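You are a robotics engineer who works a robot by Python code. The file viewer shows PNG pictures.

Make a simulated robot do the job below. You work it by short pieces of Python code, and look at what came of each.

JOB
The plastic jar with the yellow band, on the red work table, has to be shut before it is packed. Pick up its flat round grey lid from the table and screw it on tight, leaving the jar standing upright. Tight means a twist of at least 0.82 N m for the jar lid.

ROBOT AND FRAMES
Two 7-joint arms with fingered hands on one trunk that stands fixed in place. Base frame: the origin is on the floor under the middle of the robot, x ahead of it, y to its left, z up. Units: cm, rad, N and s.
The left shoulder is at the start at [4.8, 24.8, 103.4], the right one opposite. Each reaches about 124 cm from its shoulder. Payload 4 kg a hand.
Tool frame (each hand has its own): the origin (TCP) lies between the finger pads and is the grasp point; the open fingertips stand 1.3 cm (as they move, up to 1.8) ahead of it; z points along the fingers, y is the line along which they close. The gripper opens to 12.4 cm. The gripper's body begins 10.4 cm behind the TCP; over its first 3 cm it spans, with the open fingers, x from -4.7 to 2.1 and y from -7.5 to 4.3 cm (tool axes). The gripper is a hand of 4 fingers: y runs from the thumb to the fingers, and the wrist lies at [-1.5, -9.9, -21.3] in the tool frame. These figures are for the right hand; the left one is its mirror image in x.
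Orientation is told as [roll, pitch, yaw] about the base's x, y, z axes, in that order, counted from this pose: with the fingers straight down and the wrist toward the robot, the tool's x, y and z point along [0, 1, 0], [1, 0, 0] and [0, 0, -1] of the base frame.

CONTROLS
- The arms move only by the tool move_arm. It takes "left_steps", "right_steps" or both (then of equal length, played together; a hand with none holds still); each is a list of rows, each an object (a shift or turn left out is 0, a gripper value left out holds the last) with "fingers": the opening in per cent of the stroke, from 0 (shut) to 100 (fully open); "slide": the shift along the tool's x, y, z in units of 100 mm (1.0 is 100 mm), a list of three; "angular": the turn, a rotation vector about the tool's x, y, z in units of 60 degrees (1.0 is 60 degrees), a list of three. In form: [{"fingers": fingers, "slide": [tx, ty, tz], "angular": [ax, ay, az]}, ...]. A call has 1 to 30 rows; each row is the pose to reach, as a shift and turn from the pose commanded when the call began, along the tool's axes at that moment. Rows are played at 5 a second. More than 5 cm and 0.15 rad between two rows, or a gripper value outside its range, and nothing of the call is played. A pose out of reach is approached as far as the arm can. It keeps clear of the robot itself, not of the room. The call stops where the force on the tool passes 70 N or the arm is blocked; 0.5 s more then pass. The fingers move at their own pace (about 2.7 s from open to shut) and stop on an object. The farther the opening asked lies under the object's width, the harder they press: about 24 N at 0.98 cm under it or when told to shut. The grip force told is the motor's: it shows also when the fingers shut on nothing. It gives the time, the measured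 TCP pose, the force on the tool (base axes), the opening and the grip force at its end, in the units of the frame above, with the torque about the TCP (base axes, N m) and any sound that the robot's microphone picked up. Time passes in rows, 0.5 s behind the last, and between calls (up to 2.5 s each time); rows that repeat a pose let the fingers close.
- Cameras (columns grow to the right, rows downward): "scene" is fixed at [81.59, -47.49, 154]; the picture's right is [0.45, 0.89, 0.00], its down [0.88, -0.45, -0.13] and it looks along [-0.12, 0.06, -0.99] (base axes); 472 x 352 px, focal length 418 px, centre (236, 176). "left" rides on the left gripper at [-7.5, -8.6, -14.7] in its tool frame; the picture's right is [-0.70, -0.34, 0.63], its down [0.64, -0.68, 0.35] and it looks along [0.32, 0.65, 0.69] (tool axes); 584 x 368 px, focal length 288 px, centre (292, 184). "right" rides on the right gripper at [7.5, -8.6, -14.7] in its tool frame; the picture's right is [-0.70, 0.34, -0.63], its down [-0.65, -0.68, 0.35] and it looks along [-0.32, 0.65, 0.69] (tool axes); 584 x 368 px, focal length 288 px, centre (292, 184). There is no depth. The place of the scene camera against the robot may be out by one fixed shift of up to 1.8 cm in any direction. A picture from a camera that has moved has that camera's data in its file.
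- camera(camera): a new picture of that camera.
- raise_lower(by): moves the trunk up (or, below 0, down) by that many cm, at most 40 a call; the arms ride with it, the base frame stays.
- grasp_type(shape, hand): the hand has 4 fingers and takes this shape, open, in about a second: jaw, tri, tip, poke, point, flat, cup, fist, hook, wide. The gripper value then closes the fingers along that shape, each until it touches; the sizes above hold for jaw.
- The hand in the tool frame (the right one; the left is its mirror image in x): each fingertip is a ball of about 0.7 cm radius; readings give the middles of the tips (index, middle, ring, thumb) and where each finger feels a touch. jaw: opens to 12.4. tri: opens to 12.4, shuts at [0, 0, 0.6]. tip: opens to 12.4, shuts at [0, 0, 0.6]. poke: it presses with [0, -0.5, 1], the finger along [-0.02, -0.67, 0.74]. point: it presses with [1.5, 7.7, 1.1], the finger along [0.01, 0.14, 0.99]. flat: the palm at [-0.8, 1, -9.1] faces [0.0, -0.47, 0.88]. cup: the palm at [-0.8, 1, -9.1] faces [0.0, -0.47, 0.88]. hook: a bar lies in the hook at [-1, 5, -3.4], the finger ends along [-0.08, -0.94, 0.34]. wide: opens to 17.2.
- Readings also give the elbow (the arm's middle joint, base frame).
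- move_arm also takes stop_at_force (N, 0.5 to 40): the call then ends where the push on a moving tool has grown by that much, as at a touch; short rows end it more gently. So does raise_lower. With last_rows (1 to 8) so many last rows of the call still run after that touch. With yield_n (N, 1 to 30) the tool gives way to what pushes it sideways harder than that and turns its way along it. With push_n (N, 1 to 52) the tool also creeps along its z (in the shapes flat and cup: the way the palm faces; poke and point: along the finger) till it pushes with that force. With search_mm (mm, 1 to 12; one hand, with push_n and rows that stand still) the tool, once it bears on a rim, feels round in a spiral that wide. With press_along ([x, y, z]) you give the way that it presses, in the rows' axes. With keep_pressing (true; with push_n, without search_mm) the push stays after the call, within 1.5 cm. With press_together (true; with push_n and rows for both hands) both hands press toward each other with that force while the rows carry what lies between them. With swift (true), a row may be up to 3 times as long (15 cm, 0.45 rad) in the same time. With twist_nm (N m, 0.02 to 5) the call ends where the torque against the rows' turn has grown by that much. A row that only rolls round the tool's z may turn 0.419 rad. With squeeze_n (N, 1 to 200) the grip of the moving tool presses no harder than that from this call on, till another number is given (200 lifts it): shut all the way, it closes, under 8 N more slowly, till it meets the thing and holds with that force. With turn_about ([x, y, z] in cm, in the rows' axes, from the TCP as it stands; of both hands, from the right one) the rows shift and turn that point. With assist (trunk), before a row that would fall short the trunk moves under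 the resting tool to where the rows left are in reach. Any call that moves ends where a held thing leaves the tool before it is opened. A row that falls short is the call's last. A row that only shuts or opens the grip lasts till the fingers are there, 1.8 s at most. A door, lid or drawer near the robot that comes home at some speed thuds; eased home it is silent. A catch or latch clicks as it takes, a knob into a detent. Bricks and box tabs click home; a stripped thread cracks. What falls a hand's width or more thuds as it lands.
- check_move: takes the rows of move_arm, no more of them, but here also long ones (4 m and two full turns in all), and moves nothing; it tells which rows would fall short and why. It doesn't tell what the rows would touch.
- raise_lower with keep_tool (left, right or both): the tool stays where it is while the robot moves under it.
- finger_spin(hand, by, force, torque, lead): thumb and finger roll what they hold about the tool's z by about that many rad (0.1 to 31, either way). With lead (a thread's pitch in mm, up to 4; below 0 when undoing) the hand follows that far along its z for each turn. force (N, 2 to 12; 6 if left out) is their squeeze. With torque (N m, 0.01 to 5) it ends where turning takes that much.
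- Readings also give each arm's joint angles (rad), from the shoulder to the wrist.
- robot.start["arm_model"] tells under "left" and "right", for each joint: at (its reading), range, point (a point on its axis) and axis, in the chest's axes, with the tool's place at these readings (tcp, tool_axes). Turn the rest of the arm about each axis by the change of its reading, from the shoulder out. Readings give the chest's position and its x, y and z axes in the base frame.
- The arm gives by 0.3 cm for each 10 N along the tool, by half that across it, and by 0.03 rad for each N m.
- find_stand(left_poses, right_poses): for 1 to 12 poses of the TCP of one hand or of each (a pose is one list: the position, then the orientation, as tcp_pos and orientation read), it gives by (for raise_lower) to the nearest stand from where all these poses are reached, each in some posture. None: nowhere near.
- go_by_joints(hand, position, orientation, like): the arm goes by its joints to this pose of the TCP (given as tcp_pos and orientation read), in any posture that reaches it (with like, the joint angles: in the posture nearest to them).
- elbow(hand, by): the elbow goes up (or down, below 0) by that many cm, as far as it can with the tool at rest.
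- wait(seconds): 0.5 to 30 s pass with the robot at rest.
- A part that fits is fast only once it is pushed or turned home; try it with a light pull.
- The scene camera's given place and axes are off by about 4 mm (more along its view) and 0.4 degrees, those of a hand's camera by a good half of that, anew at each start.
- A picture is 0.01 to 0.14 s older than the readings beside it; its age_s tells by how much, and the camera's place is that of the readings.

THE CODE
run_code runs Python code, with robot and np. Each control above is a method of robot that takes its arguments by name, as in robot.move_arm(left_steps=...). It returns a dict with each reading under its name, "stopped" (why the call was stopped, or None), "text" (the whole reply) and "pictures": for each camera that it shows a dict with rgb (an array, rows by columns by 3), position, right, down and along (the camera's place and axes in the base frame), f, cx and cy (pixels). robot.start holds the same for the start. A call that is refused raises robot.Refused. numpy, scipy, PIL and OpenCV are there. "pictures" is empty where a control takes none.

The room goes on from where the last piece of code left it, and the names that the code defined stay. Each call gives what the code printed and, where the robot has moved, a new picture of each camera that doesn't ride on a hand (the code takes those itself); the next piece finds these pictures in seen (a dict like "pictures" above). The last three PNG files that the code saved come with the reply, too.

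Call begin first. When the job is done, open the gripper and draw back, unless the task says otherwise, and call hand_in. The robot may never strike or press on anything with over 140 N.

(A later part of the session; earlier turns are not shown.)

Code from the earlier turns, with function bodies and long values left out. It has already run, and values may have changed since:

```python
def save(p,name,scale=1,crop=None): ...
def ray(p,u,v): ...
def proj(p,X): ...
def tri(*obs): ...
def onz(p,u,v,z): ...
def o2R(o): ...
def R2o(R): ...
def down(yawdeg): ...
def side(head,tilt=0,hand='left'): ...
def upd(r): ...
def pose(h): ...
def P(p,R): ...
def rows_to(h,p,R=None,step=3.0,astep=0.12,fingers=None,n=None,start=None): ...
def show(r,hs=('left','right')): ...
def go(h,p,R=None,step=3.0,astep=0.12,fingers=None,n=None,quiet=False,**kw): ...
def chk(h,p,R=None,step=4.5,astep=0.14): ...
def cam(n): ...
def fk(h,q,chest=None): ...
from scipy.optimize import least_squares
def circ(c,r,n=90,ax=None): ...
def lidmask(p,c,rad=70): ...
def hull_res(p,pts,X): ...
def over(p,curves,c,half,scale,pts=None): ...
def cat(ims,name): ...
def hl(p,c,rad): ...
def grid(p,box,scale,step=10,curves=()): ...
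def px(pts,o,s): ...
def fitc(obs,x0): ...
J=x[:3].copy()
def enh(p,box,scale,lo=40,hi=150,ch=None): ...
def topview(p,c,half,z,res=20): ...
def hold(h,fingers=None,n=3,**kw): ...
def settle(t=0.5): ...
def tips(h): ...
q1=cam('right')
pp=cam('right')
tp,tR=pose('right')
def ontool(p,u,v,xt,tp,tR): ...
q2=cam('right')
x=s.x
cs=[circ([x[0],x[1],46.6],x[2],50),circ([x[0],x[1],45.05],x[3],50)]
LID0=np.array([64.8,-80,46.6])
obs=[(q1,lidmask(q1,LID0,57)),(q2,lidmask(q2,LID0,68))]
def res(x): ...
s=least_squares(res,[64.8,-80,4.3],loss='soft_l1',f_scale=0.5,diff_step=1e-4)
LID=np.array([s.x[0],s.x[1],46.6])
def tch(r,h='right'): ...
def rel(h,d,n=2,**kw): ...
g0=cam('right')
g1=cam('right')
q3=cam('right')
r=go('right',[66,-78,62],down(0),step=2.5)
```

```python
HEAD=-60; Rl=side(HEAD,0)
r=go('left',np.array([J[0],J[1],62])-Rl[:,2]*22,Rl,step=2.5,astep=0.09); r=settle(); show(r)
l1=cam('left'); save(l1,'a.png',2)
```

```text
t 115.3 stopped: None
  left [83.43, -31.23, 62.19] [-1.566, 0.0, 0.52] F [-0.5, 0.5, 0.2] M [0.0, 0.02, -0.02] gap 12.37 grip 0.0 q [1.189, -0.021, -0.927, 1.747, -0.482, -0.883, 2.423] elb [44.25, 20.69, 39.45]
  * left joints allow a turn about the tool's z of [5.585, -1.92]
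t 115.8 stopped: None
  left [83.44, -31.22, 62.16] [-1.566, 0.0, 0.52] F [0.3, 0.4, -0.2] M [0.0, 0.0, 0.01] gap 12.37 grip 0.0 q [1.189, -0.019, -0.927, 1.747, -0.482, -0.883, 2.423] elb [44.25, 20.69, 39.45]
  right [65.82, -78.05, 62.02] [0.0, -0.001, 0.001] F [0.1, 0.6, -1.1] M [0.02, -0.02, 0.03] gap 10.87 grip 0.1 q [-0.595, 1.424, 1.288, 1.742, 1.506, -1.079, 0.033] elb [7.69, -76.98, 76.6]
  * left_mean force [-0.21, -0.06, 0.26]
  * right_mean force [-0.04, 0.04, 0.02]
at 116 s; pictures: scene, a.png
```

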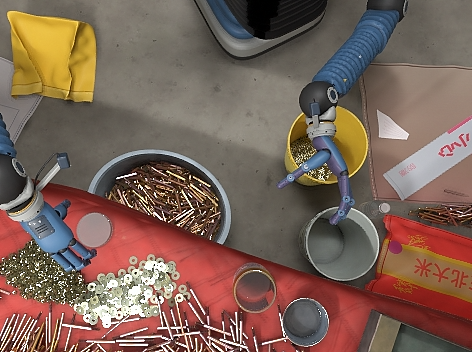

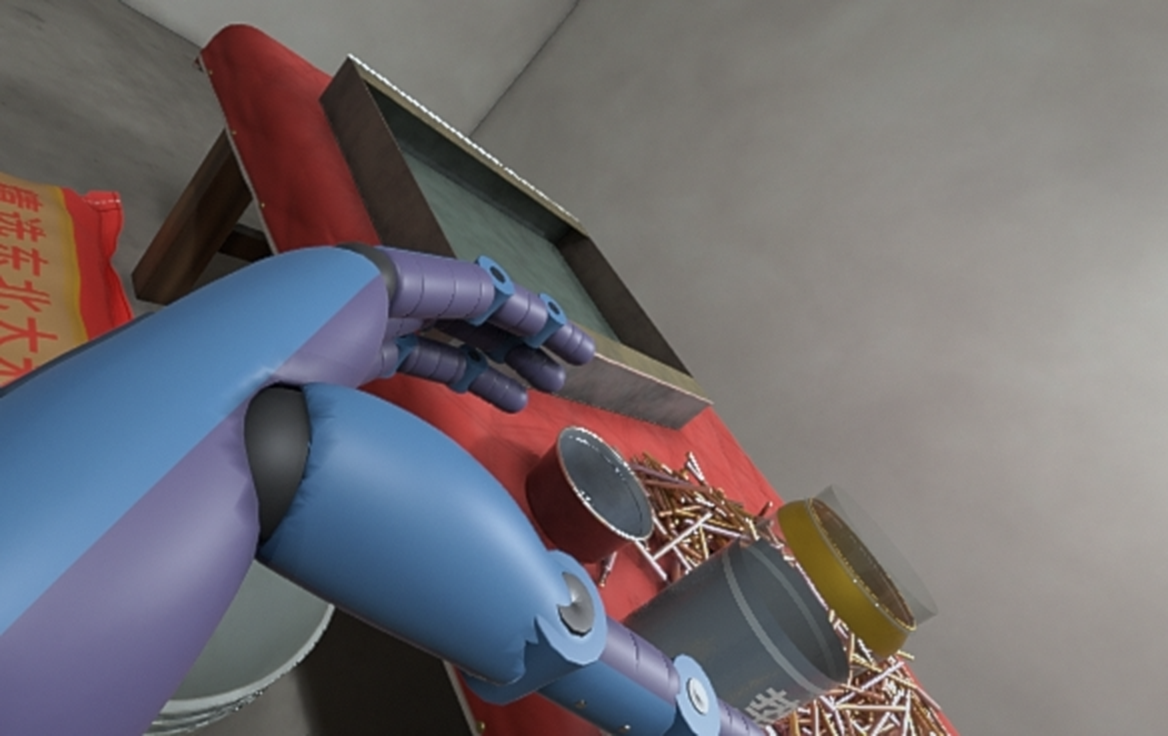

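```python
cs=[circ(J,4.35,40),circ(J+[0,0,1.4],4.05,40),circ(J-[0,0,2.1],4.4,40)]
cat([grid(l1,(380,230,480,340),8),grid(l1,(380,230,480,340),8,curves=cs)],'a.png')
r=upd(robot.elbow(hand='left',by=20)); show(r,('left',))
```

```text
t 117.8 stopped: None
  left [83.59, -31.14, 62.28] [-1.57, 0.0, 0.526] F [0.5, 0.3, -0.1] M [-0.04, 0.02, -0.01] gap 12.37 grip 0.0 q [1.644, 0.173, -1.426, 1.747, -0.387, -1.114, 3.002] elb [58.04, 30.24, 56.54]
  * left hand out of reach, approached as far as the arm can row 1
at 118 s; pictures: scene, a.png
```

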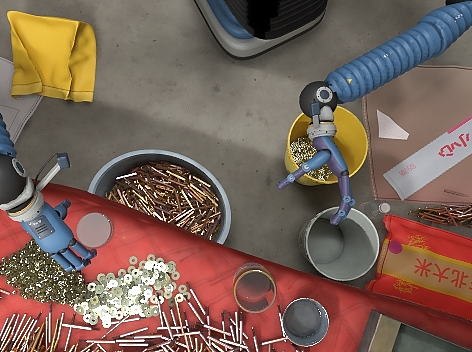

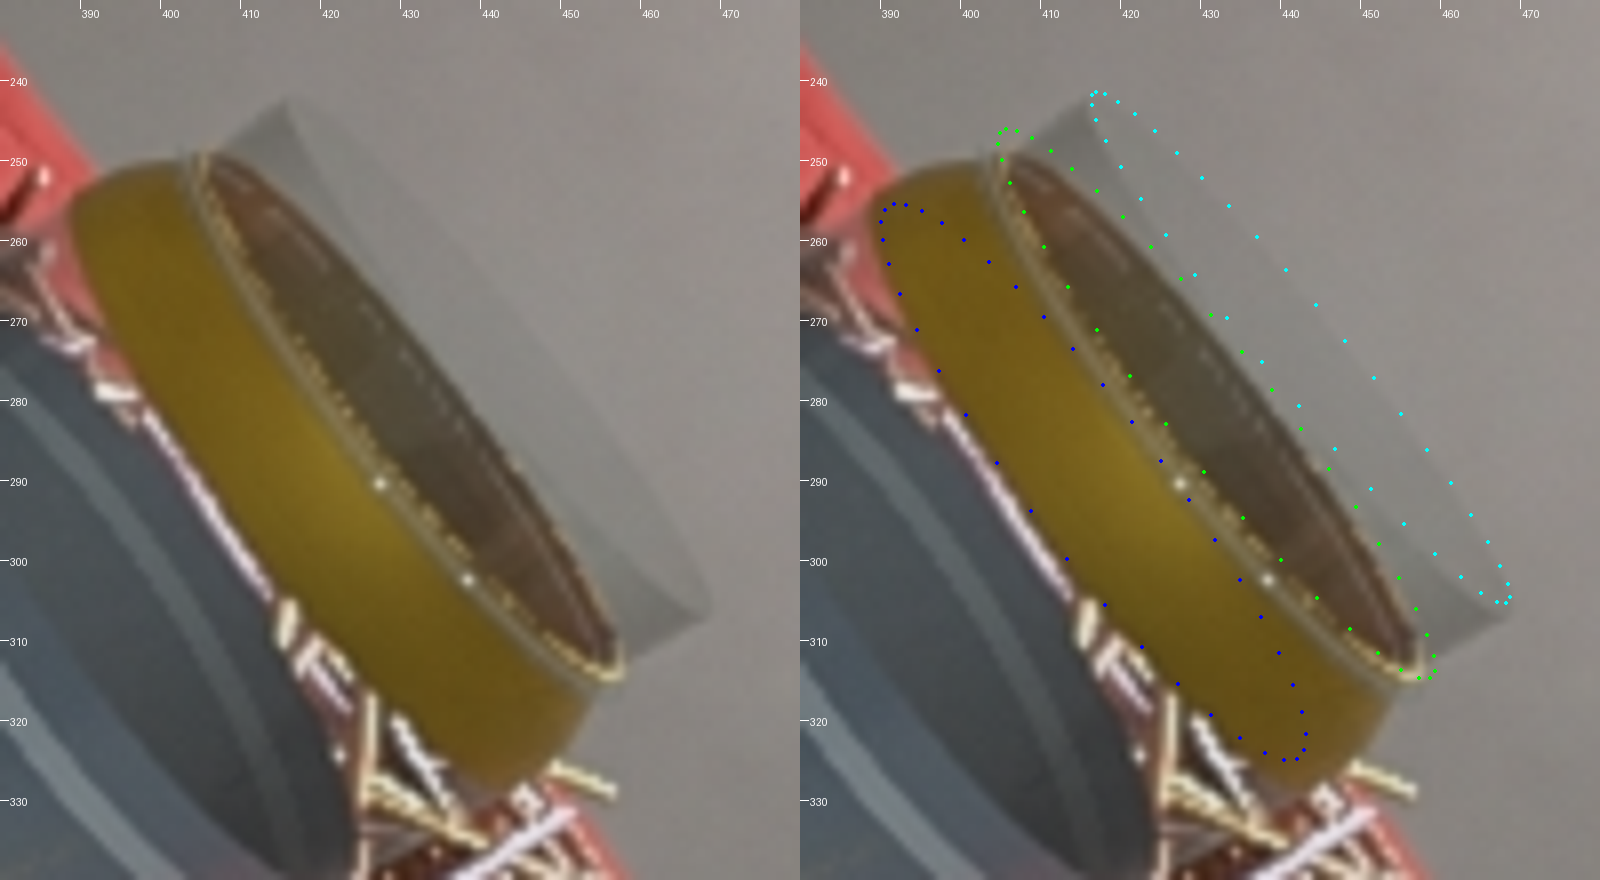

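```python
r=upd(robot.elbow(hand='left',by=-5)); settle()
GL=np.array([J[0],J[1],54.5])
chk('left',GL,Rl,step=3)
r=go('left',GL-Rl[:,2]*11+[0,0,0.5],Rl,step=1.5); r=settle(); show(r,('left',))
l2=cam('left')
cs=[circ(J-[0,0,0.2],4.25,40),circ(J+[0,0,1.3],4.05,40),circ([J[0],J[1],57],4.6,40),circ([J[0],J[1],47],4.6,40)]
grid(l2,(0,0,584,368),3,step=20,curves=cs).save('a.png')
```

```text
every row is in reach
left fingertips at the last pose, as now bent (base frame): [[100.8, -47.4, 55.5], [100.8, -47.4, 53.8], [100.7, -47.0, 52.0], [88.7, -54.0, 54.6]]
t 121.5 stopped: None
  left [89.2, -40.89, 55.07] [-1.571, -0.002, 0.524] F [0.3, 0.2, 0.4] M [0.02, 0.03, -0.01] gap 12.37 grip 0.0 q [1.506, -0.052, -1.321, 1.372, -0.572, -0.911, 3.005] elb [54.27, 18.38, 50.73]
  * left joints allow a turn about the tool's z of [0.873, -2.094]
t 122.0 stopped: None
  left [89.19, -40.91, 55.07] [-1.569, -0.002, 0.524] F [0.7, -0.3, 0.2] M [-0.01, 0.01, 0.01] gap 12.37 grip 0.0 q [1.506, -0.052, -1.321, 1.372, -0.571, -0.911, 3.004] elb [54.27, 18.38, 50.73]
  * left_mean force [-0.46, -0.33, -0.09]
  * right_mean force [-0.26, -0.15, 0.09]
at 122 s; pictures: scene, a.png
```

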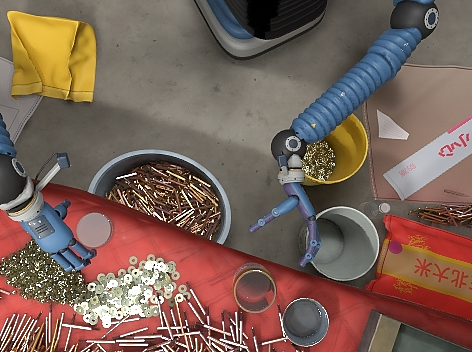

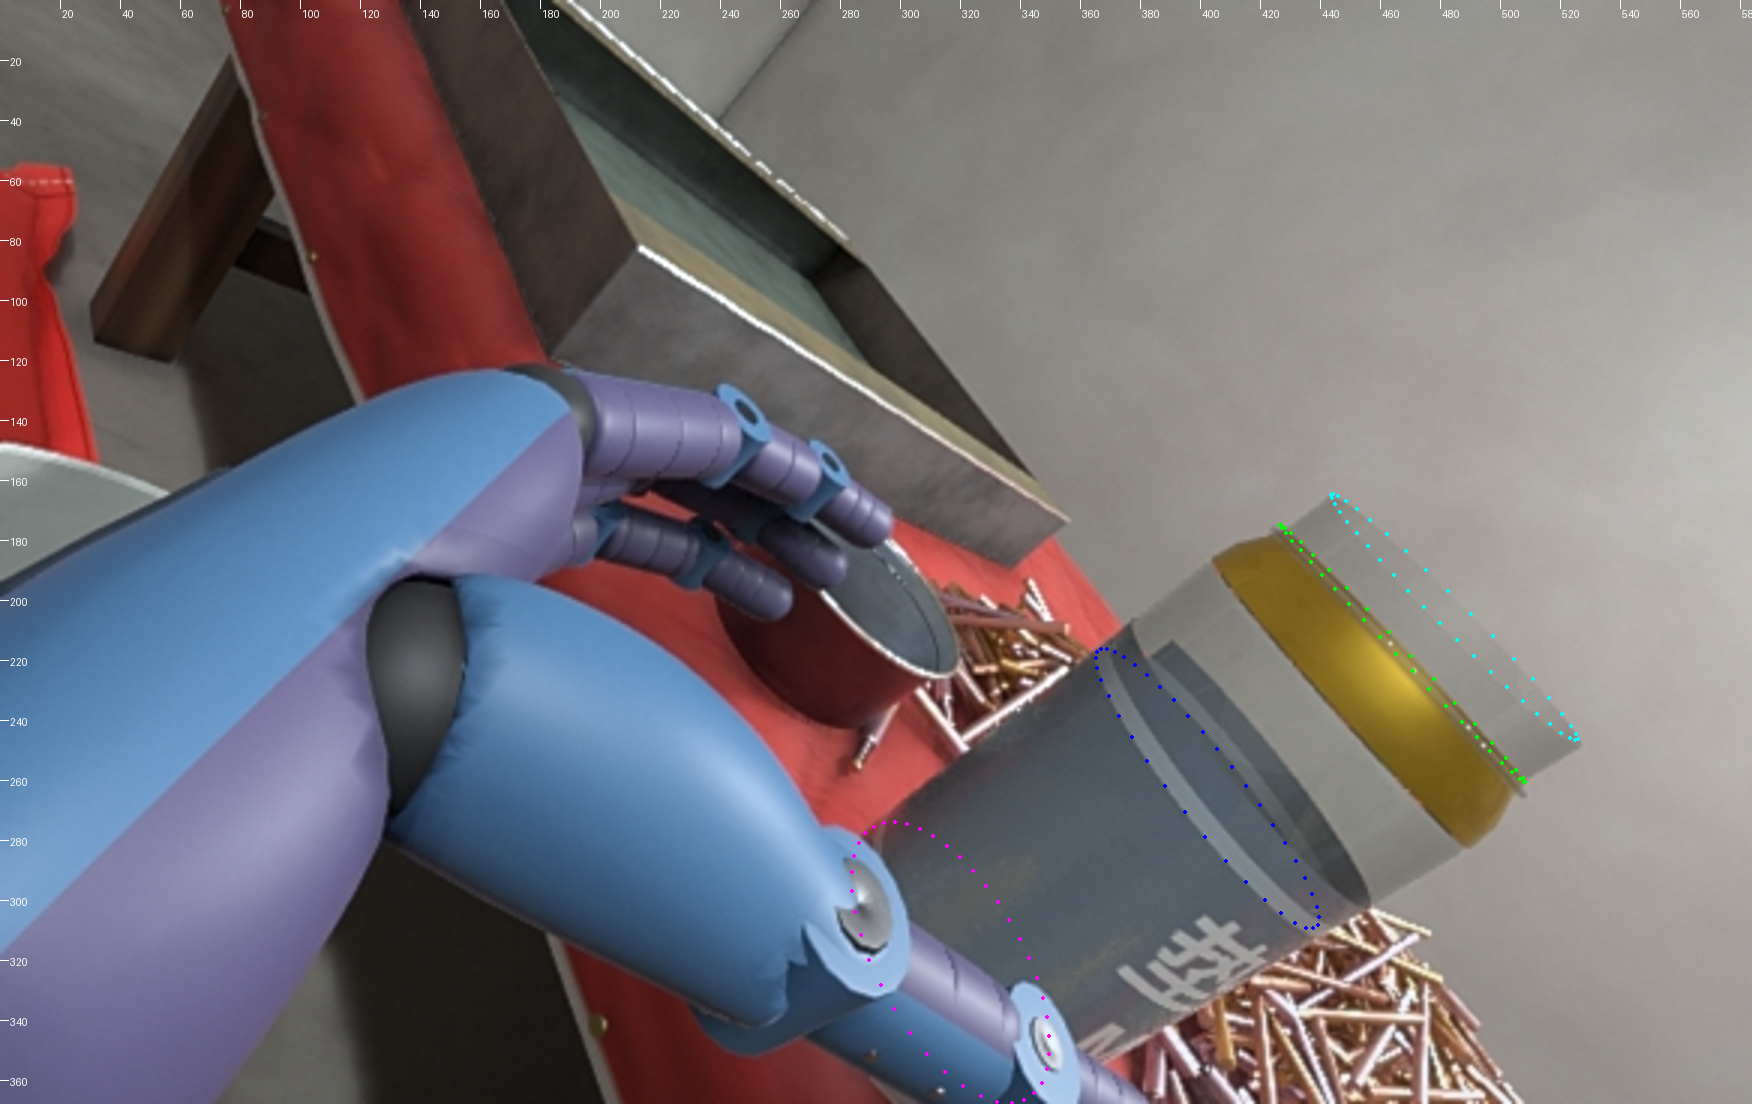

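```python
J=np.array([94.6,-50.4,63.2])
GL=np.array([J[0],J[1],54.5])-Rl[:,1]*0.6-Rl[:,2]*0.3
r=go('left',GL-Rl[:,2]*4,Rl,step=1.0); settle()
r=go('left',GL,Rl,step=0.3,stop_at_force=2.5); r=settle(); show(r,('left',)); print(GL)
l3=cam('left')
cs=[circ(J,4.3,40),circ(J+[0,0,1.45],4.1,40),circ([J[0],J[1],57],4.75,40)]
grid(l3,(0,0,584,368),3,step=20,curves=cs).save('a.png')
```

```text
t 123.7 stopped: None
  left [91.89, -47.03, 54.44] [-1.571, -0.003, 0.521] F [-0.4, 0.4, 0.7] M [-0.03, -0.01, 0.0] gap 12.37 grip 0.1 q [1.484, -0.208, -1.239, 1.145, -0.66, -0.805, 3.004] elb [52.57, 10.64, 50.99]
  * left joints allow a turn about the tool's z of [0.524, -2.094]
t 127.4 stopped: None
  left [94.04, -50.41, 54.56] [-1.57, -0.001, 0.523] F [-0.2, 0.3, -1.4] M [-0.02, -0.01, 0.0] gap 12.37 grip 0.0 q [1.461, -0.321, -1.127, 0.979, -0.761, -0.707, 2.99] elb [50.79, 5.12, 51.82]
  * left joints allow a turn about the tool's z of [0.349, -2.094]
t 127.9 stopped: None
  left [94.03, -50.41, 54.54] [-1.57, -0.001, 0.523] F [-0.3, 0.2, 0.8] M [-0.02, 0.0, 0.03] gap 12.37 grip 0.0 q [1.461, -0.321, -1.127, 0.979, -0.761, -0.707, 2.99] elb [50.79, 5.12, 51.82]
  * left_mean force [-0.55, 0.35, -0.07]
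  * right_mean force [-0.1, -0.05, -0.37]
[ 93.93038476 -50.44019238  54.5       ]
at 128 s; pictures: scene, a.png
```

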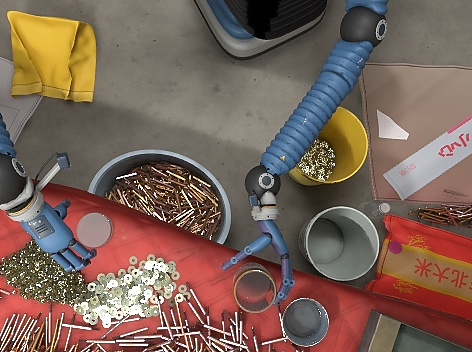

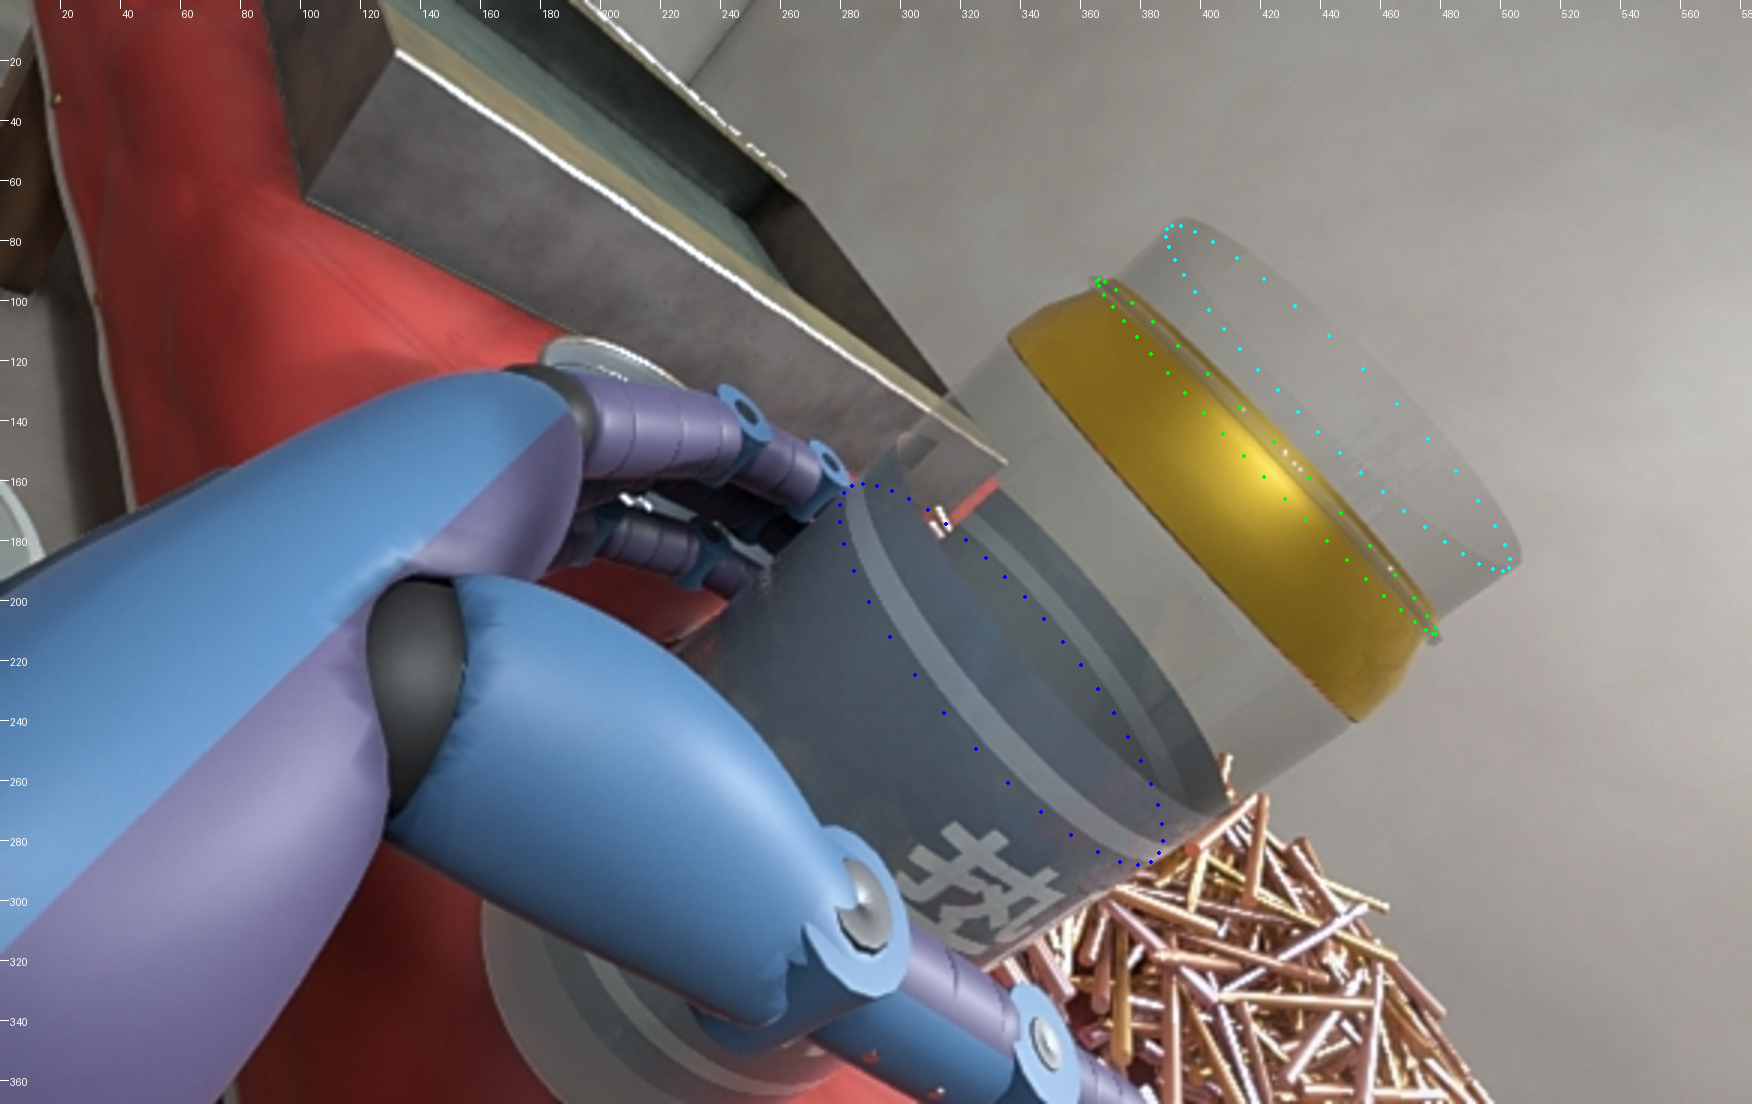

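```python
for f in (96,93,90,87,84,81):
    r=hold('left',f,3,squeeze_n=3); print(f,end=' '); tch(r,'left'); print('   ',r['left_fingertips'])
    if r.get('left_touch'): break
l4=cam('left'); grid(l4,(250,40,550,340),3,step=20,curves=cs).save('a.png')
```

```text
96 129.5 [94.03, -50.4, 54.54] gap 11.82 grip 0.0 F [-0.16, 0.01, -0.36] M [0.0, 0.03, 0.0] touch None  
    [[-0.8, 6.61, 0.46], [0.93, 6.67, 0.52], [2.46, 6.72, 0.02], [0.02, -6.76, 0.2]]
93 130.3 [94.03, -50.4, 54.54] gap 11.06 grip 0.1 F [0.03, 0.15, 0.08] M [-0.02, 0.0, -0.03] touch None  
    [[-0.82, 6.49, 0.53], [0.83, 6.48, 0.48], [2.58, 6.58, -0.04], [0.01, -6.46, 0.24]]
90 131.1 [94.03, -50.4, 54.54] gap 11.14 grip 0.1 F [-0.03, 0.04, 0.38] M [0.01, 0.01, -0.02] touch None  
    [[-0.76, 6.31, 0.47], [0.92, 6.27, 0.52], [2.53, 6.38, 0.04], [0.02, -6.35, 0.38]]
87 131.9 [94.04, -50.39, 54.54] gap 10.73 grip 0.1 F [0.03, -0.48, 0.02] M [0.0, -0.01, 0.0] touch None  
    [[-0.81, 6.11, 0.52], [0.87, 6.07, 0.53], [2.56, 6.2, -0.03], [-0.06, -6.39, 0.29]]
84 133.0 [94.04, -50.4, 54.54] gap 10.34 grip 0.0 F [0.37, -0.03, 0.03] M [-0.03, -0.03, 0.01] touch None  
    [[-0.79, 5.88, 0.53], [0.9, 6.0, 0.47], [2.44, 6.03, 0.02], [-0.02, -5.93, 0.37]]
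81 133.9 [94.03, -50.4, 54.54] gap 10.04 grip 0.0 F [0.42, -0.32, 0.16] M [0.01, 0.01, -0.01] touch None  
    [[-0.78, 5.66, 0.44], [0.97, 5.82, 0.54], [2.5, 5.78, -0.01], [-0.07, -5.87, 0.44]]
at 134 s; pictures: scene, a.png
```

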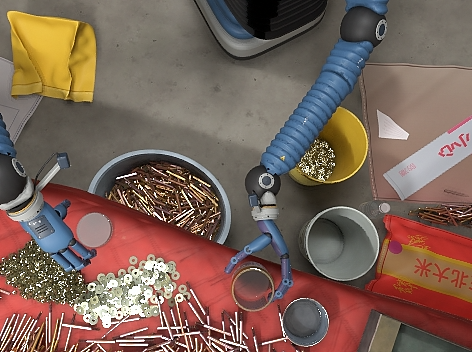

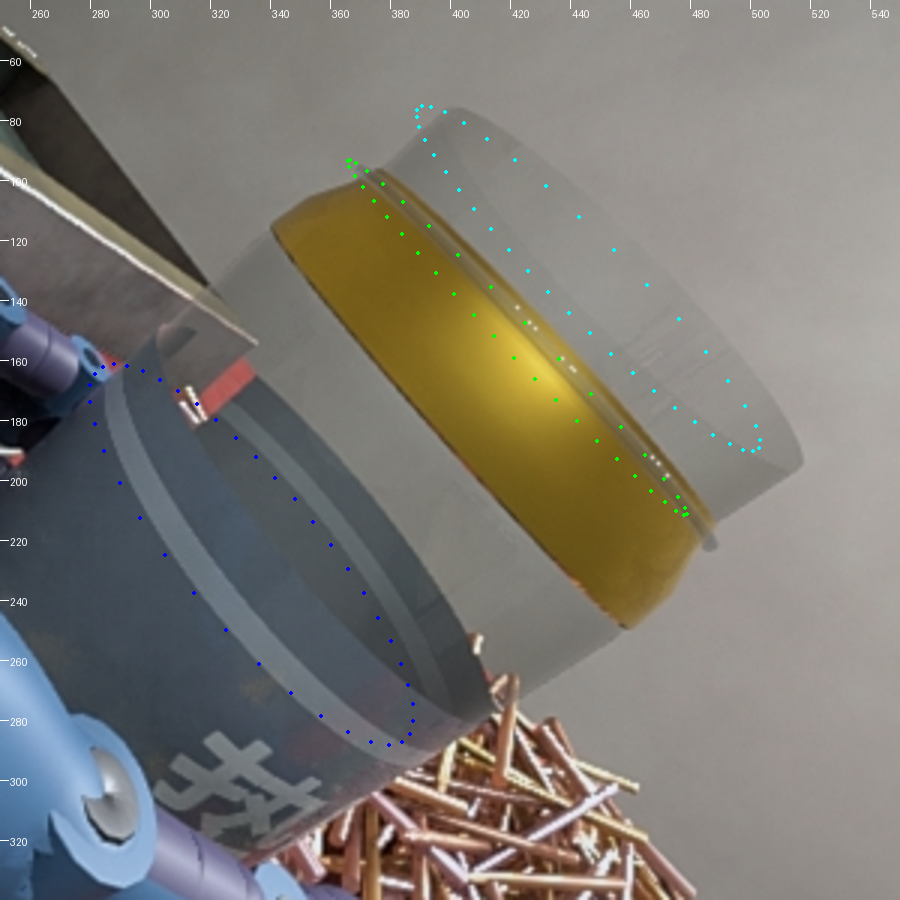

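```python
r=hold('left',0,6,squeeze_n=3); tch(r,'left'); print('   ',r['left_fingertips'])
l5=cam('left')
r=settle(4); tch(r,'left'); print('   ',r['left_fingertips'])
l6=cam('left')
cat([grid(p,(250,40,550,340),3,step=20,curves=cs) for p in (l5,l6)],'a.png')
s1=cam('scene'); grid(s1,(210,220,340,352),7).save('b.png')
```

```text
135.7 [94.04, -50.4, 54.55] gap 8.82 grip 2.7 F [0.06, -0.1, 0.07] M [0.01, 0.03, -0.01] touch [[-0.75, 4.49, 0.26], [0.9, 4.53, 0.41], None, [0.0, -4.83, 0.2]]  
    [[-0.96, 5.03, 0.4], [0.84, 4.92, 0.49], [2.52, 5.21, -0.04], [-0.02, -5.4, 0.63]]
139.7 [94.04, -50.4, 54.54] gap 8.81 grip 3.0 F [0.14, -0.24, 0.17] M [0.01, -0.01, 0.01] touch [[-0.75, 4.4, 0.29], [0.93, 4.5, 0.27], None, [0.01, -4.85, 0.22]]  
    [[-0.81, 4.98, 0.36], [0.88, 4.96, 0.34], [2.57, 5.31, 0.17], [-0.02, -5.4, 0.63]]
at 140 s; pictures: scene, a.png, b.png
```

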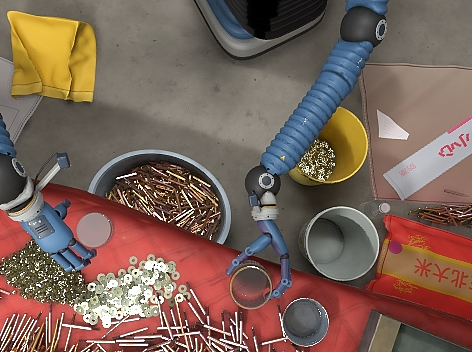

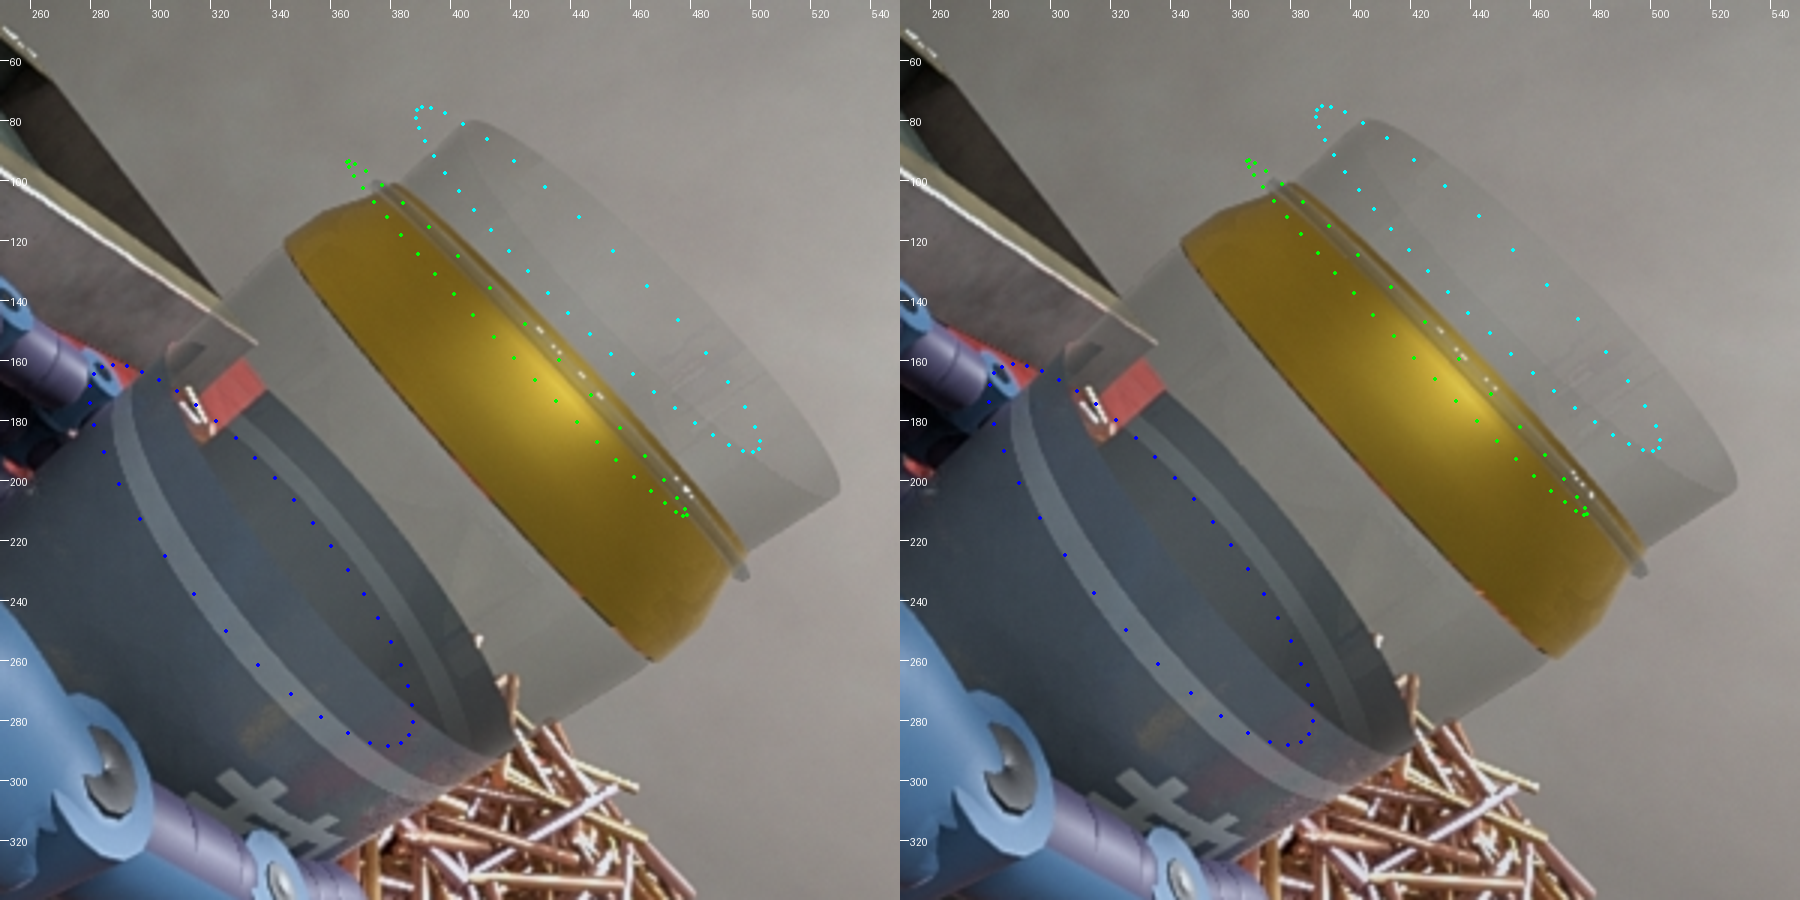

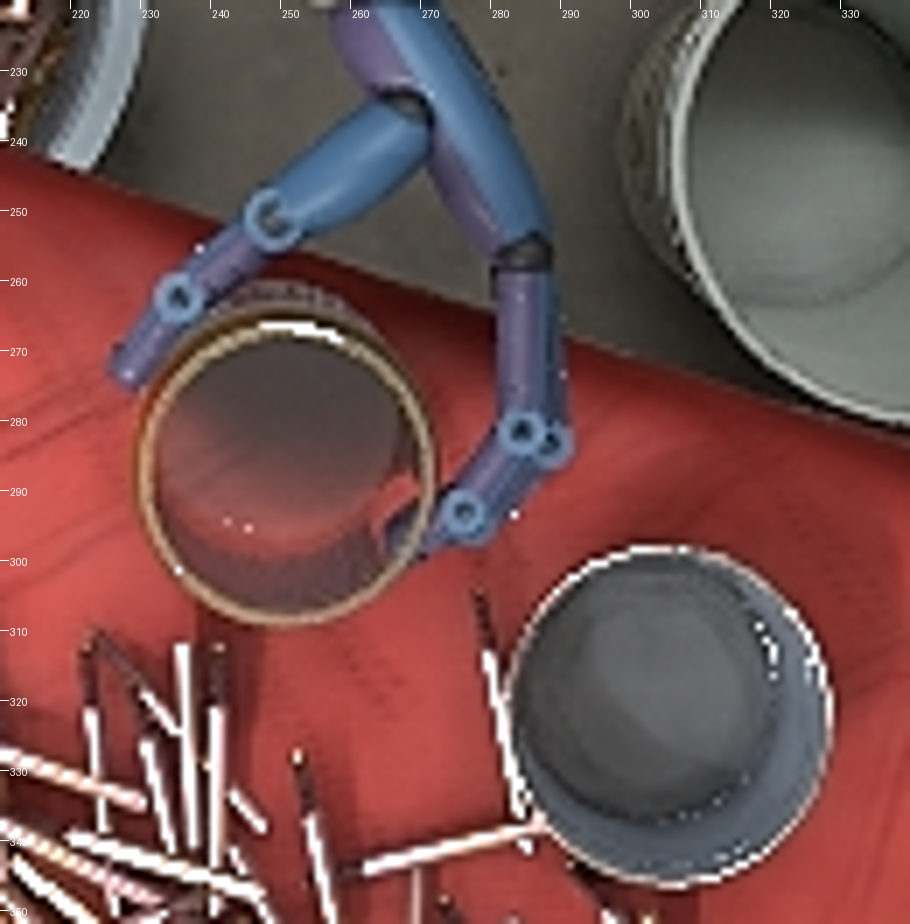

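```python
r=hold('left',80,5); tch(r,'left')
l7=cam('left')
r=hold('left',0,8,squeeze_n=3); tch(r,'left')
r=hold('left',0,5,squeeze_n=8); tch(r,'left'); print(r['left_fingertips'])
l8=cam('left')
pL,RL=pose('left'); Jt=pL+RL@np.array([0,-0.18,-0.1]); print('jar by left touch',Jt)
r=go('right',[78,-66,73],down(0),step=3,fingers=100)
r=go('right',[Jt[0],Jt[1],72],down(0),step=2.5); settle()
r=go('right',[Jt[0],Jt[1],68],down(0),step=1); r=settle(); show(r)
k1=cam('right'); l9=cam('left')
cat([grid(p,(250,40,550,340),3,step=20,curves=cs) for p in (l7,l8)],'a.png')
save(k1,'b.png',2); save(l9,'c.png',2)
```

```text
141.7 [94.03, -50.4, 54.54] gap 9.92 grip 0.1 F [0.13, -0.17, 0.0] M [-0.02, 0.02, -0.03] touch None  
144.2 [94.03, -50.4, 54.53] gap 9.0 grip 3.6 F [0.07, 0.07, 0.14] M [0.03, 0.0, 0.01] touch [[-0.72, 4.73, 0.31], [0.87, 4.71, 0.39], None, [-0.23, -3.98, -1.85]]  
145.7 [94.02, -50.41, 54.53] gap 9.07 grip 7.9 F [-0.07, -0.07, 0.02] M [0.0, 0.02, -0.01] touch [[-0.83, 4.94, 0.43], [0.91, 4.72, 0.39], [2.51, 4.87, 0.07], [-0.21, -3.9, -1.9]]  
[[-0.73, 5.33, 0.54], [0.97, 5.3, 0.44], [2.67, 5.39, 0.02], [0.01, -5.79, 0.42]]
jar by left touch [ 93.81411345 -50.4132742   54.52989963]
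t 147.6 stopped: None
  right [77.91, -65.69, 72.83] [0.0, 0.001, -0.001] F [0.2, 1.4, 0.1] M [0.01, -0.02, -0.03] gap 11.65 grip 0.0 q [-0.513, 1.719, 1.304, 1.693, 1.489, -1.175, 0.288] elb [21.61, -75.58, 83.75]
  * left_touch [[-0.8, 4.48, 0.44], [0.9, 4.54, 0.4], None, [-0.01, -4.62, 0.42]]
  * right joints allow a turn about the tool's z of [3.142, -2.967]
t 149.9 stopped: None
  right [93.98, -50.71, 71.95] [0.0, 0.001, 0.001] F [-0.6, 0.1, -0.7] M [-0.05, -0.04, -0.02] gap 11.65 grip 0.0 q [-0.648, 2.091, 1.323, 1.496, 1.452, -1.084, 0.489] elb [38.37, -68.16, 89.3]
  * left_touch [[-0.8, 4.75, 0.41], [0.9, 4.58, 0.51], [2.67, 4.71, -0.12], [-0.19, -3.99, -1.88]]
  * right joints allow a turn about the tool's z of [2.269, -2.269]
t 151.8 stopped: None
  right [93.58, -50.45, 68.06] [0.0, -0.001, 0.001] F [-0.6, 0.9, -0.1] M [-0.05, -0.02, 0.0] gap 11.65 grip 0.1 q [-0.674, 2.075, 1.29, 1.527, 1.422, -1.028, 0.522] elb [38.24, -68.61, 88.1]
  * left_touch [[-0.78, 4.66, 0.44], [0.87, 4.65, 0.33], [2.6, 4.66, -0.15], [-0.09, -4.1, -1.9]]
  * right joints allow a turn about the tool's z of [2.443, -2.443]
t 152.3 stopped: None
  left [94.01, -50.34, 54.45] [-1.57, -0.001, 0.523] F [0.6, 0.3, -0.4] M [-0.02, -0.03, -0.04] gap 8.97 grip 8.2 q [1.466, -0.321, -1.124, 0.988, -0.757, -0.71, 2.978] elb [50.69, 5.3, 51.33]
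  right [93.58, -50.46, 68.07] [0.0, -0.001, 0.001] F [-0.5, 0.5, -0.8] M [-0.01, 0.0, 0.0] gap 11.65 grip 0.1 q [-0.674, 2.075, 1.29, 1.527, 1.422, -1.028, 0.522] elb [38.24, -68.61, 88.1]
  * left_mean force [0.05, 0.29, 0.2]
  * left_touch [[-0.77, 4.82, 0.28], [0.96, 4.68, 0.36], [2.65, 4.8, -0.06], [-0.19, -4.02, -1.79]]
  * right_mean force [-0.01, 0.04, 0.13]
at 152 s; pictures: scene, a.png, b.png, c.png
```

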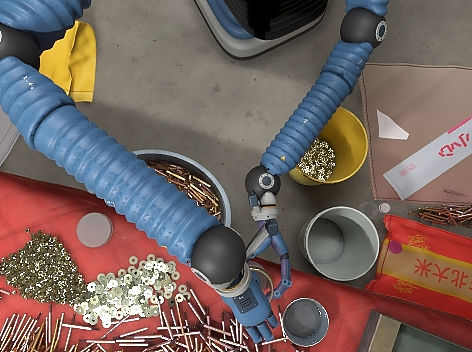

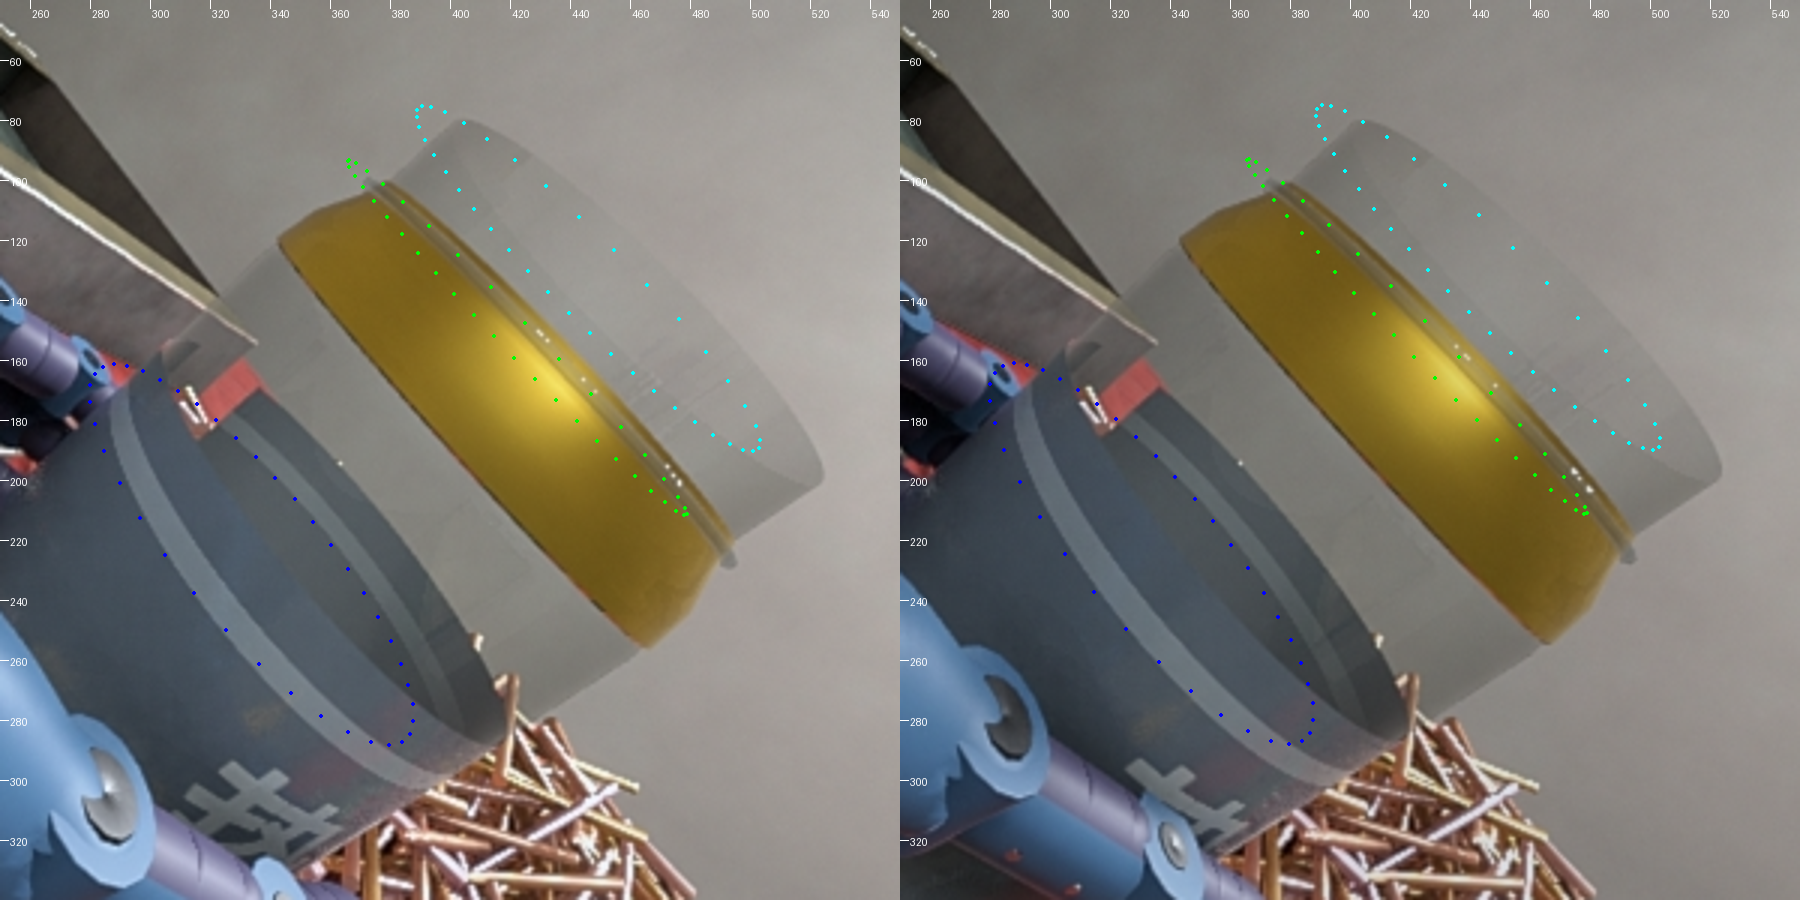

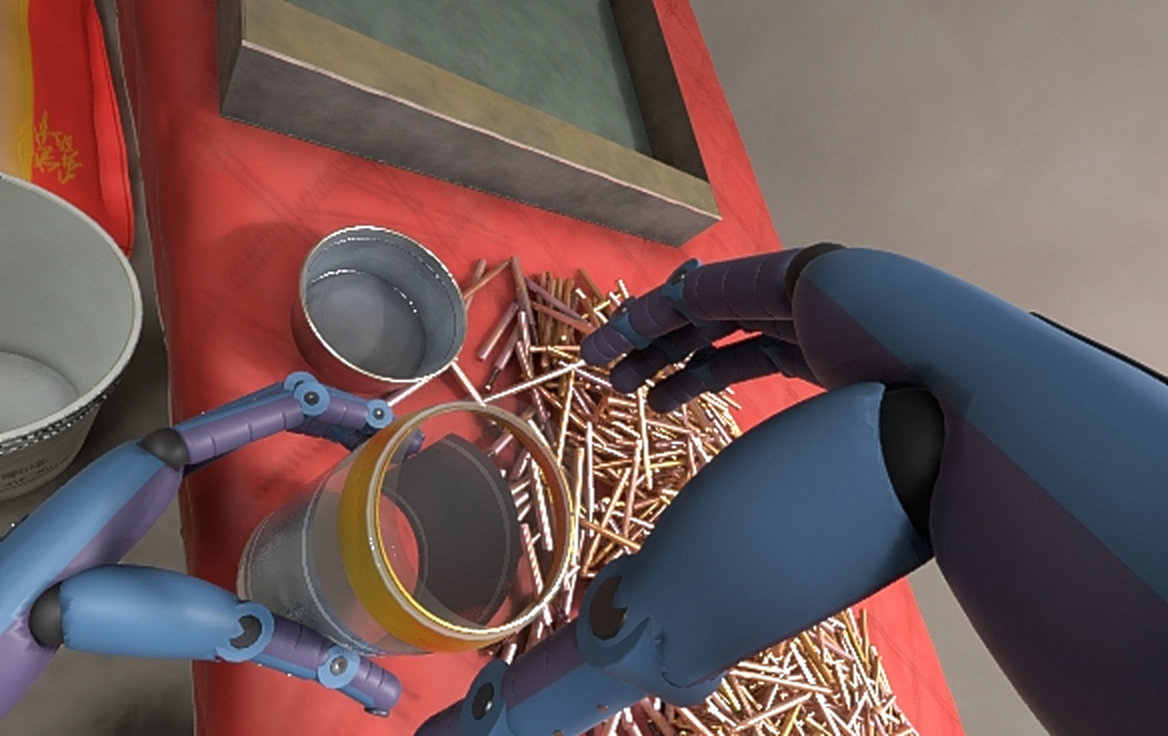

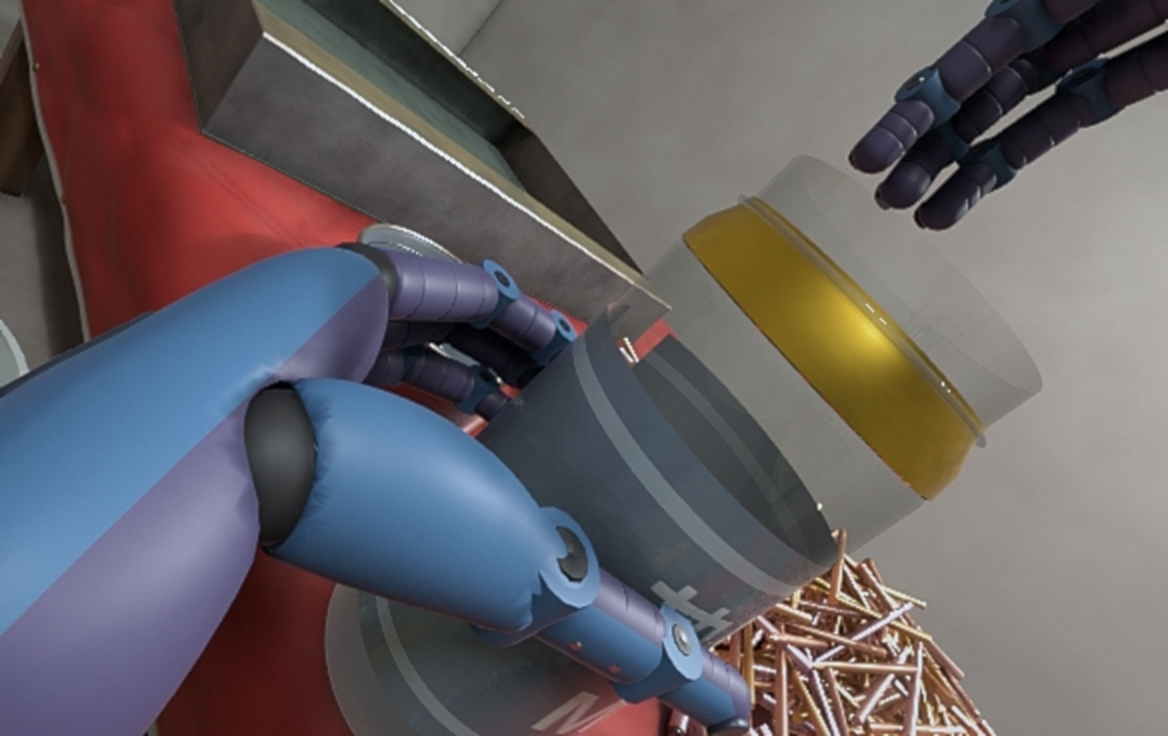

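```python
r=go('right',[93.9,-50.45,64.6],down(0),step=0.3,stop_at_force=3); r=settle(); show(r)
k2=cam('right'); l10=cam('left'); pk2=pose('right')
cat([grid(k2,(180,165,340,345),6),grid(g0,(180,165,340,345),6)],'a.png'); grid(l10,(330,40,560,270),4).save('b.png')
```

```text
t 157.3 stopped: None
  right [94.01, -50.43, 64.62] [0.0, -0.001, 0.001] F [-0.2, -1.0, -0.5] M [0.01, -0.01, 0.02] gap 11.65 grip 0.2 q [-0.724, 2.075, 1.292, 1.529, 1.393, -0.988, 0.538] elb [38.65, -68.64, 86.69]
  * left_touch [[-0.79, 4.74, 0.28], [0.9, 4.73, 0.4], [2.44, 4.77, -0.14], [-0.24, -3.97, -1.76]]
  * right joints allow a turn about the tool's z of [2.618, -2.618]
t 157.9 stopped: None
  left [94.02, -50.34, 54.43] [-1.57, -0.001, 0.523] F [-0.2, -0.5, 0.2] M [0.02, 0.04, -0.03] gap 9.05 grip 8.5 q [1.464, -0.323, -1.124, 0.984, -0.759, -0.709, 2.979] elb [50.73, 5.04, 51.23]
  right [94.02, -50.43, 64.62] [0.0, -0.001, 0.001] F [0.5, -1.0, -0.5] M [-0.02, 0.01, -0.02] gap 11.65 grip 0.0 q [-0.724, 2.075, 1.292, 1.529, 1.393, -0.988, 0.538] elb [38.65, -68.64, 86.69]
  * left_mean force [0.4, 0.52, -0.2]
  * left_touch [[-0.85, 4.9, 0.39], [0.93, 4.76, 0.38], [2.55, 5.0, -0.06], [-0.26, -3.86, -1.79]]
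  * right_mean force [0.12, 0.25, 0.46]
at 158 s; pictures: scene, a.png, b.png
```

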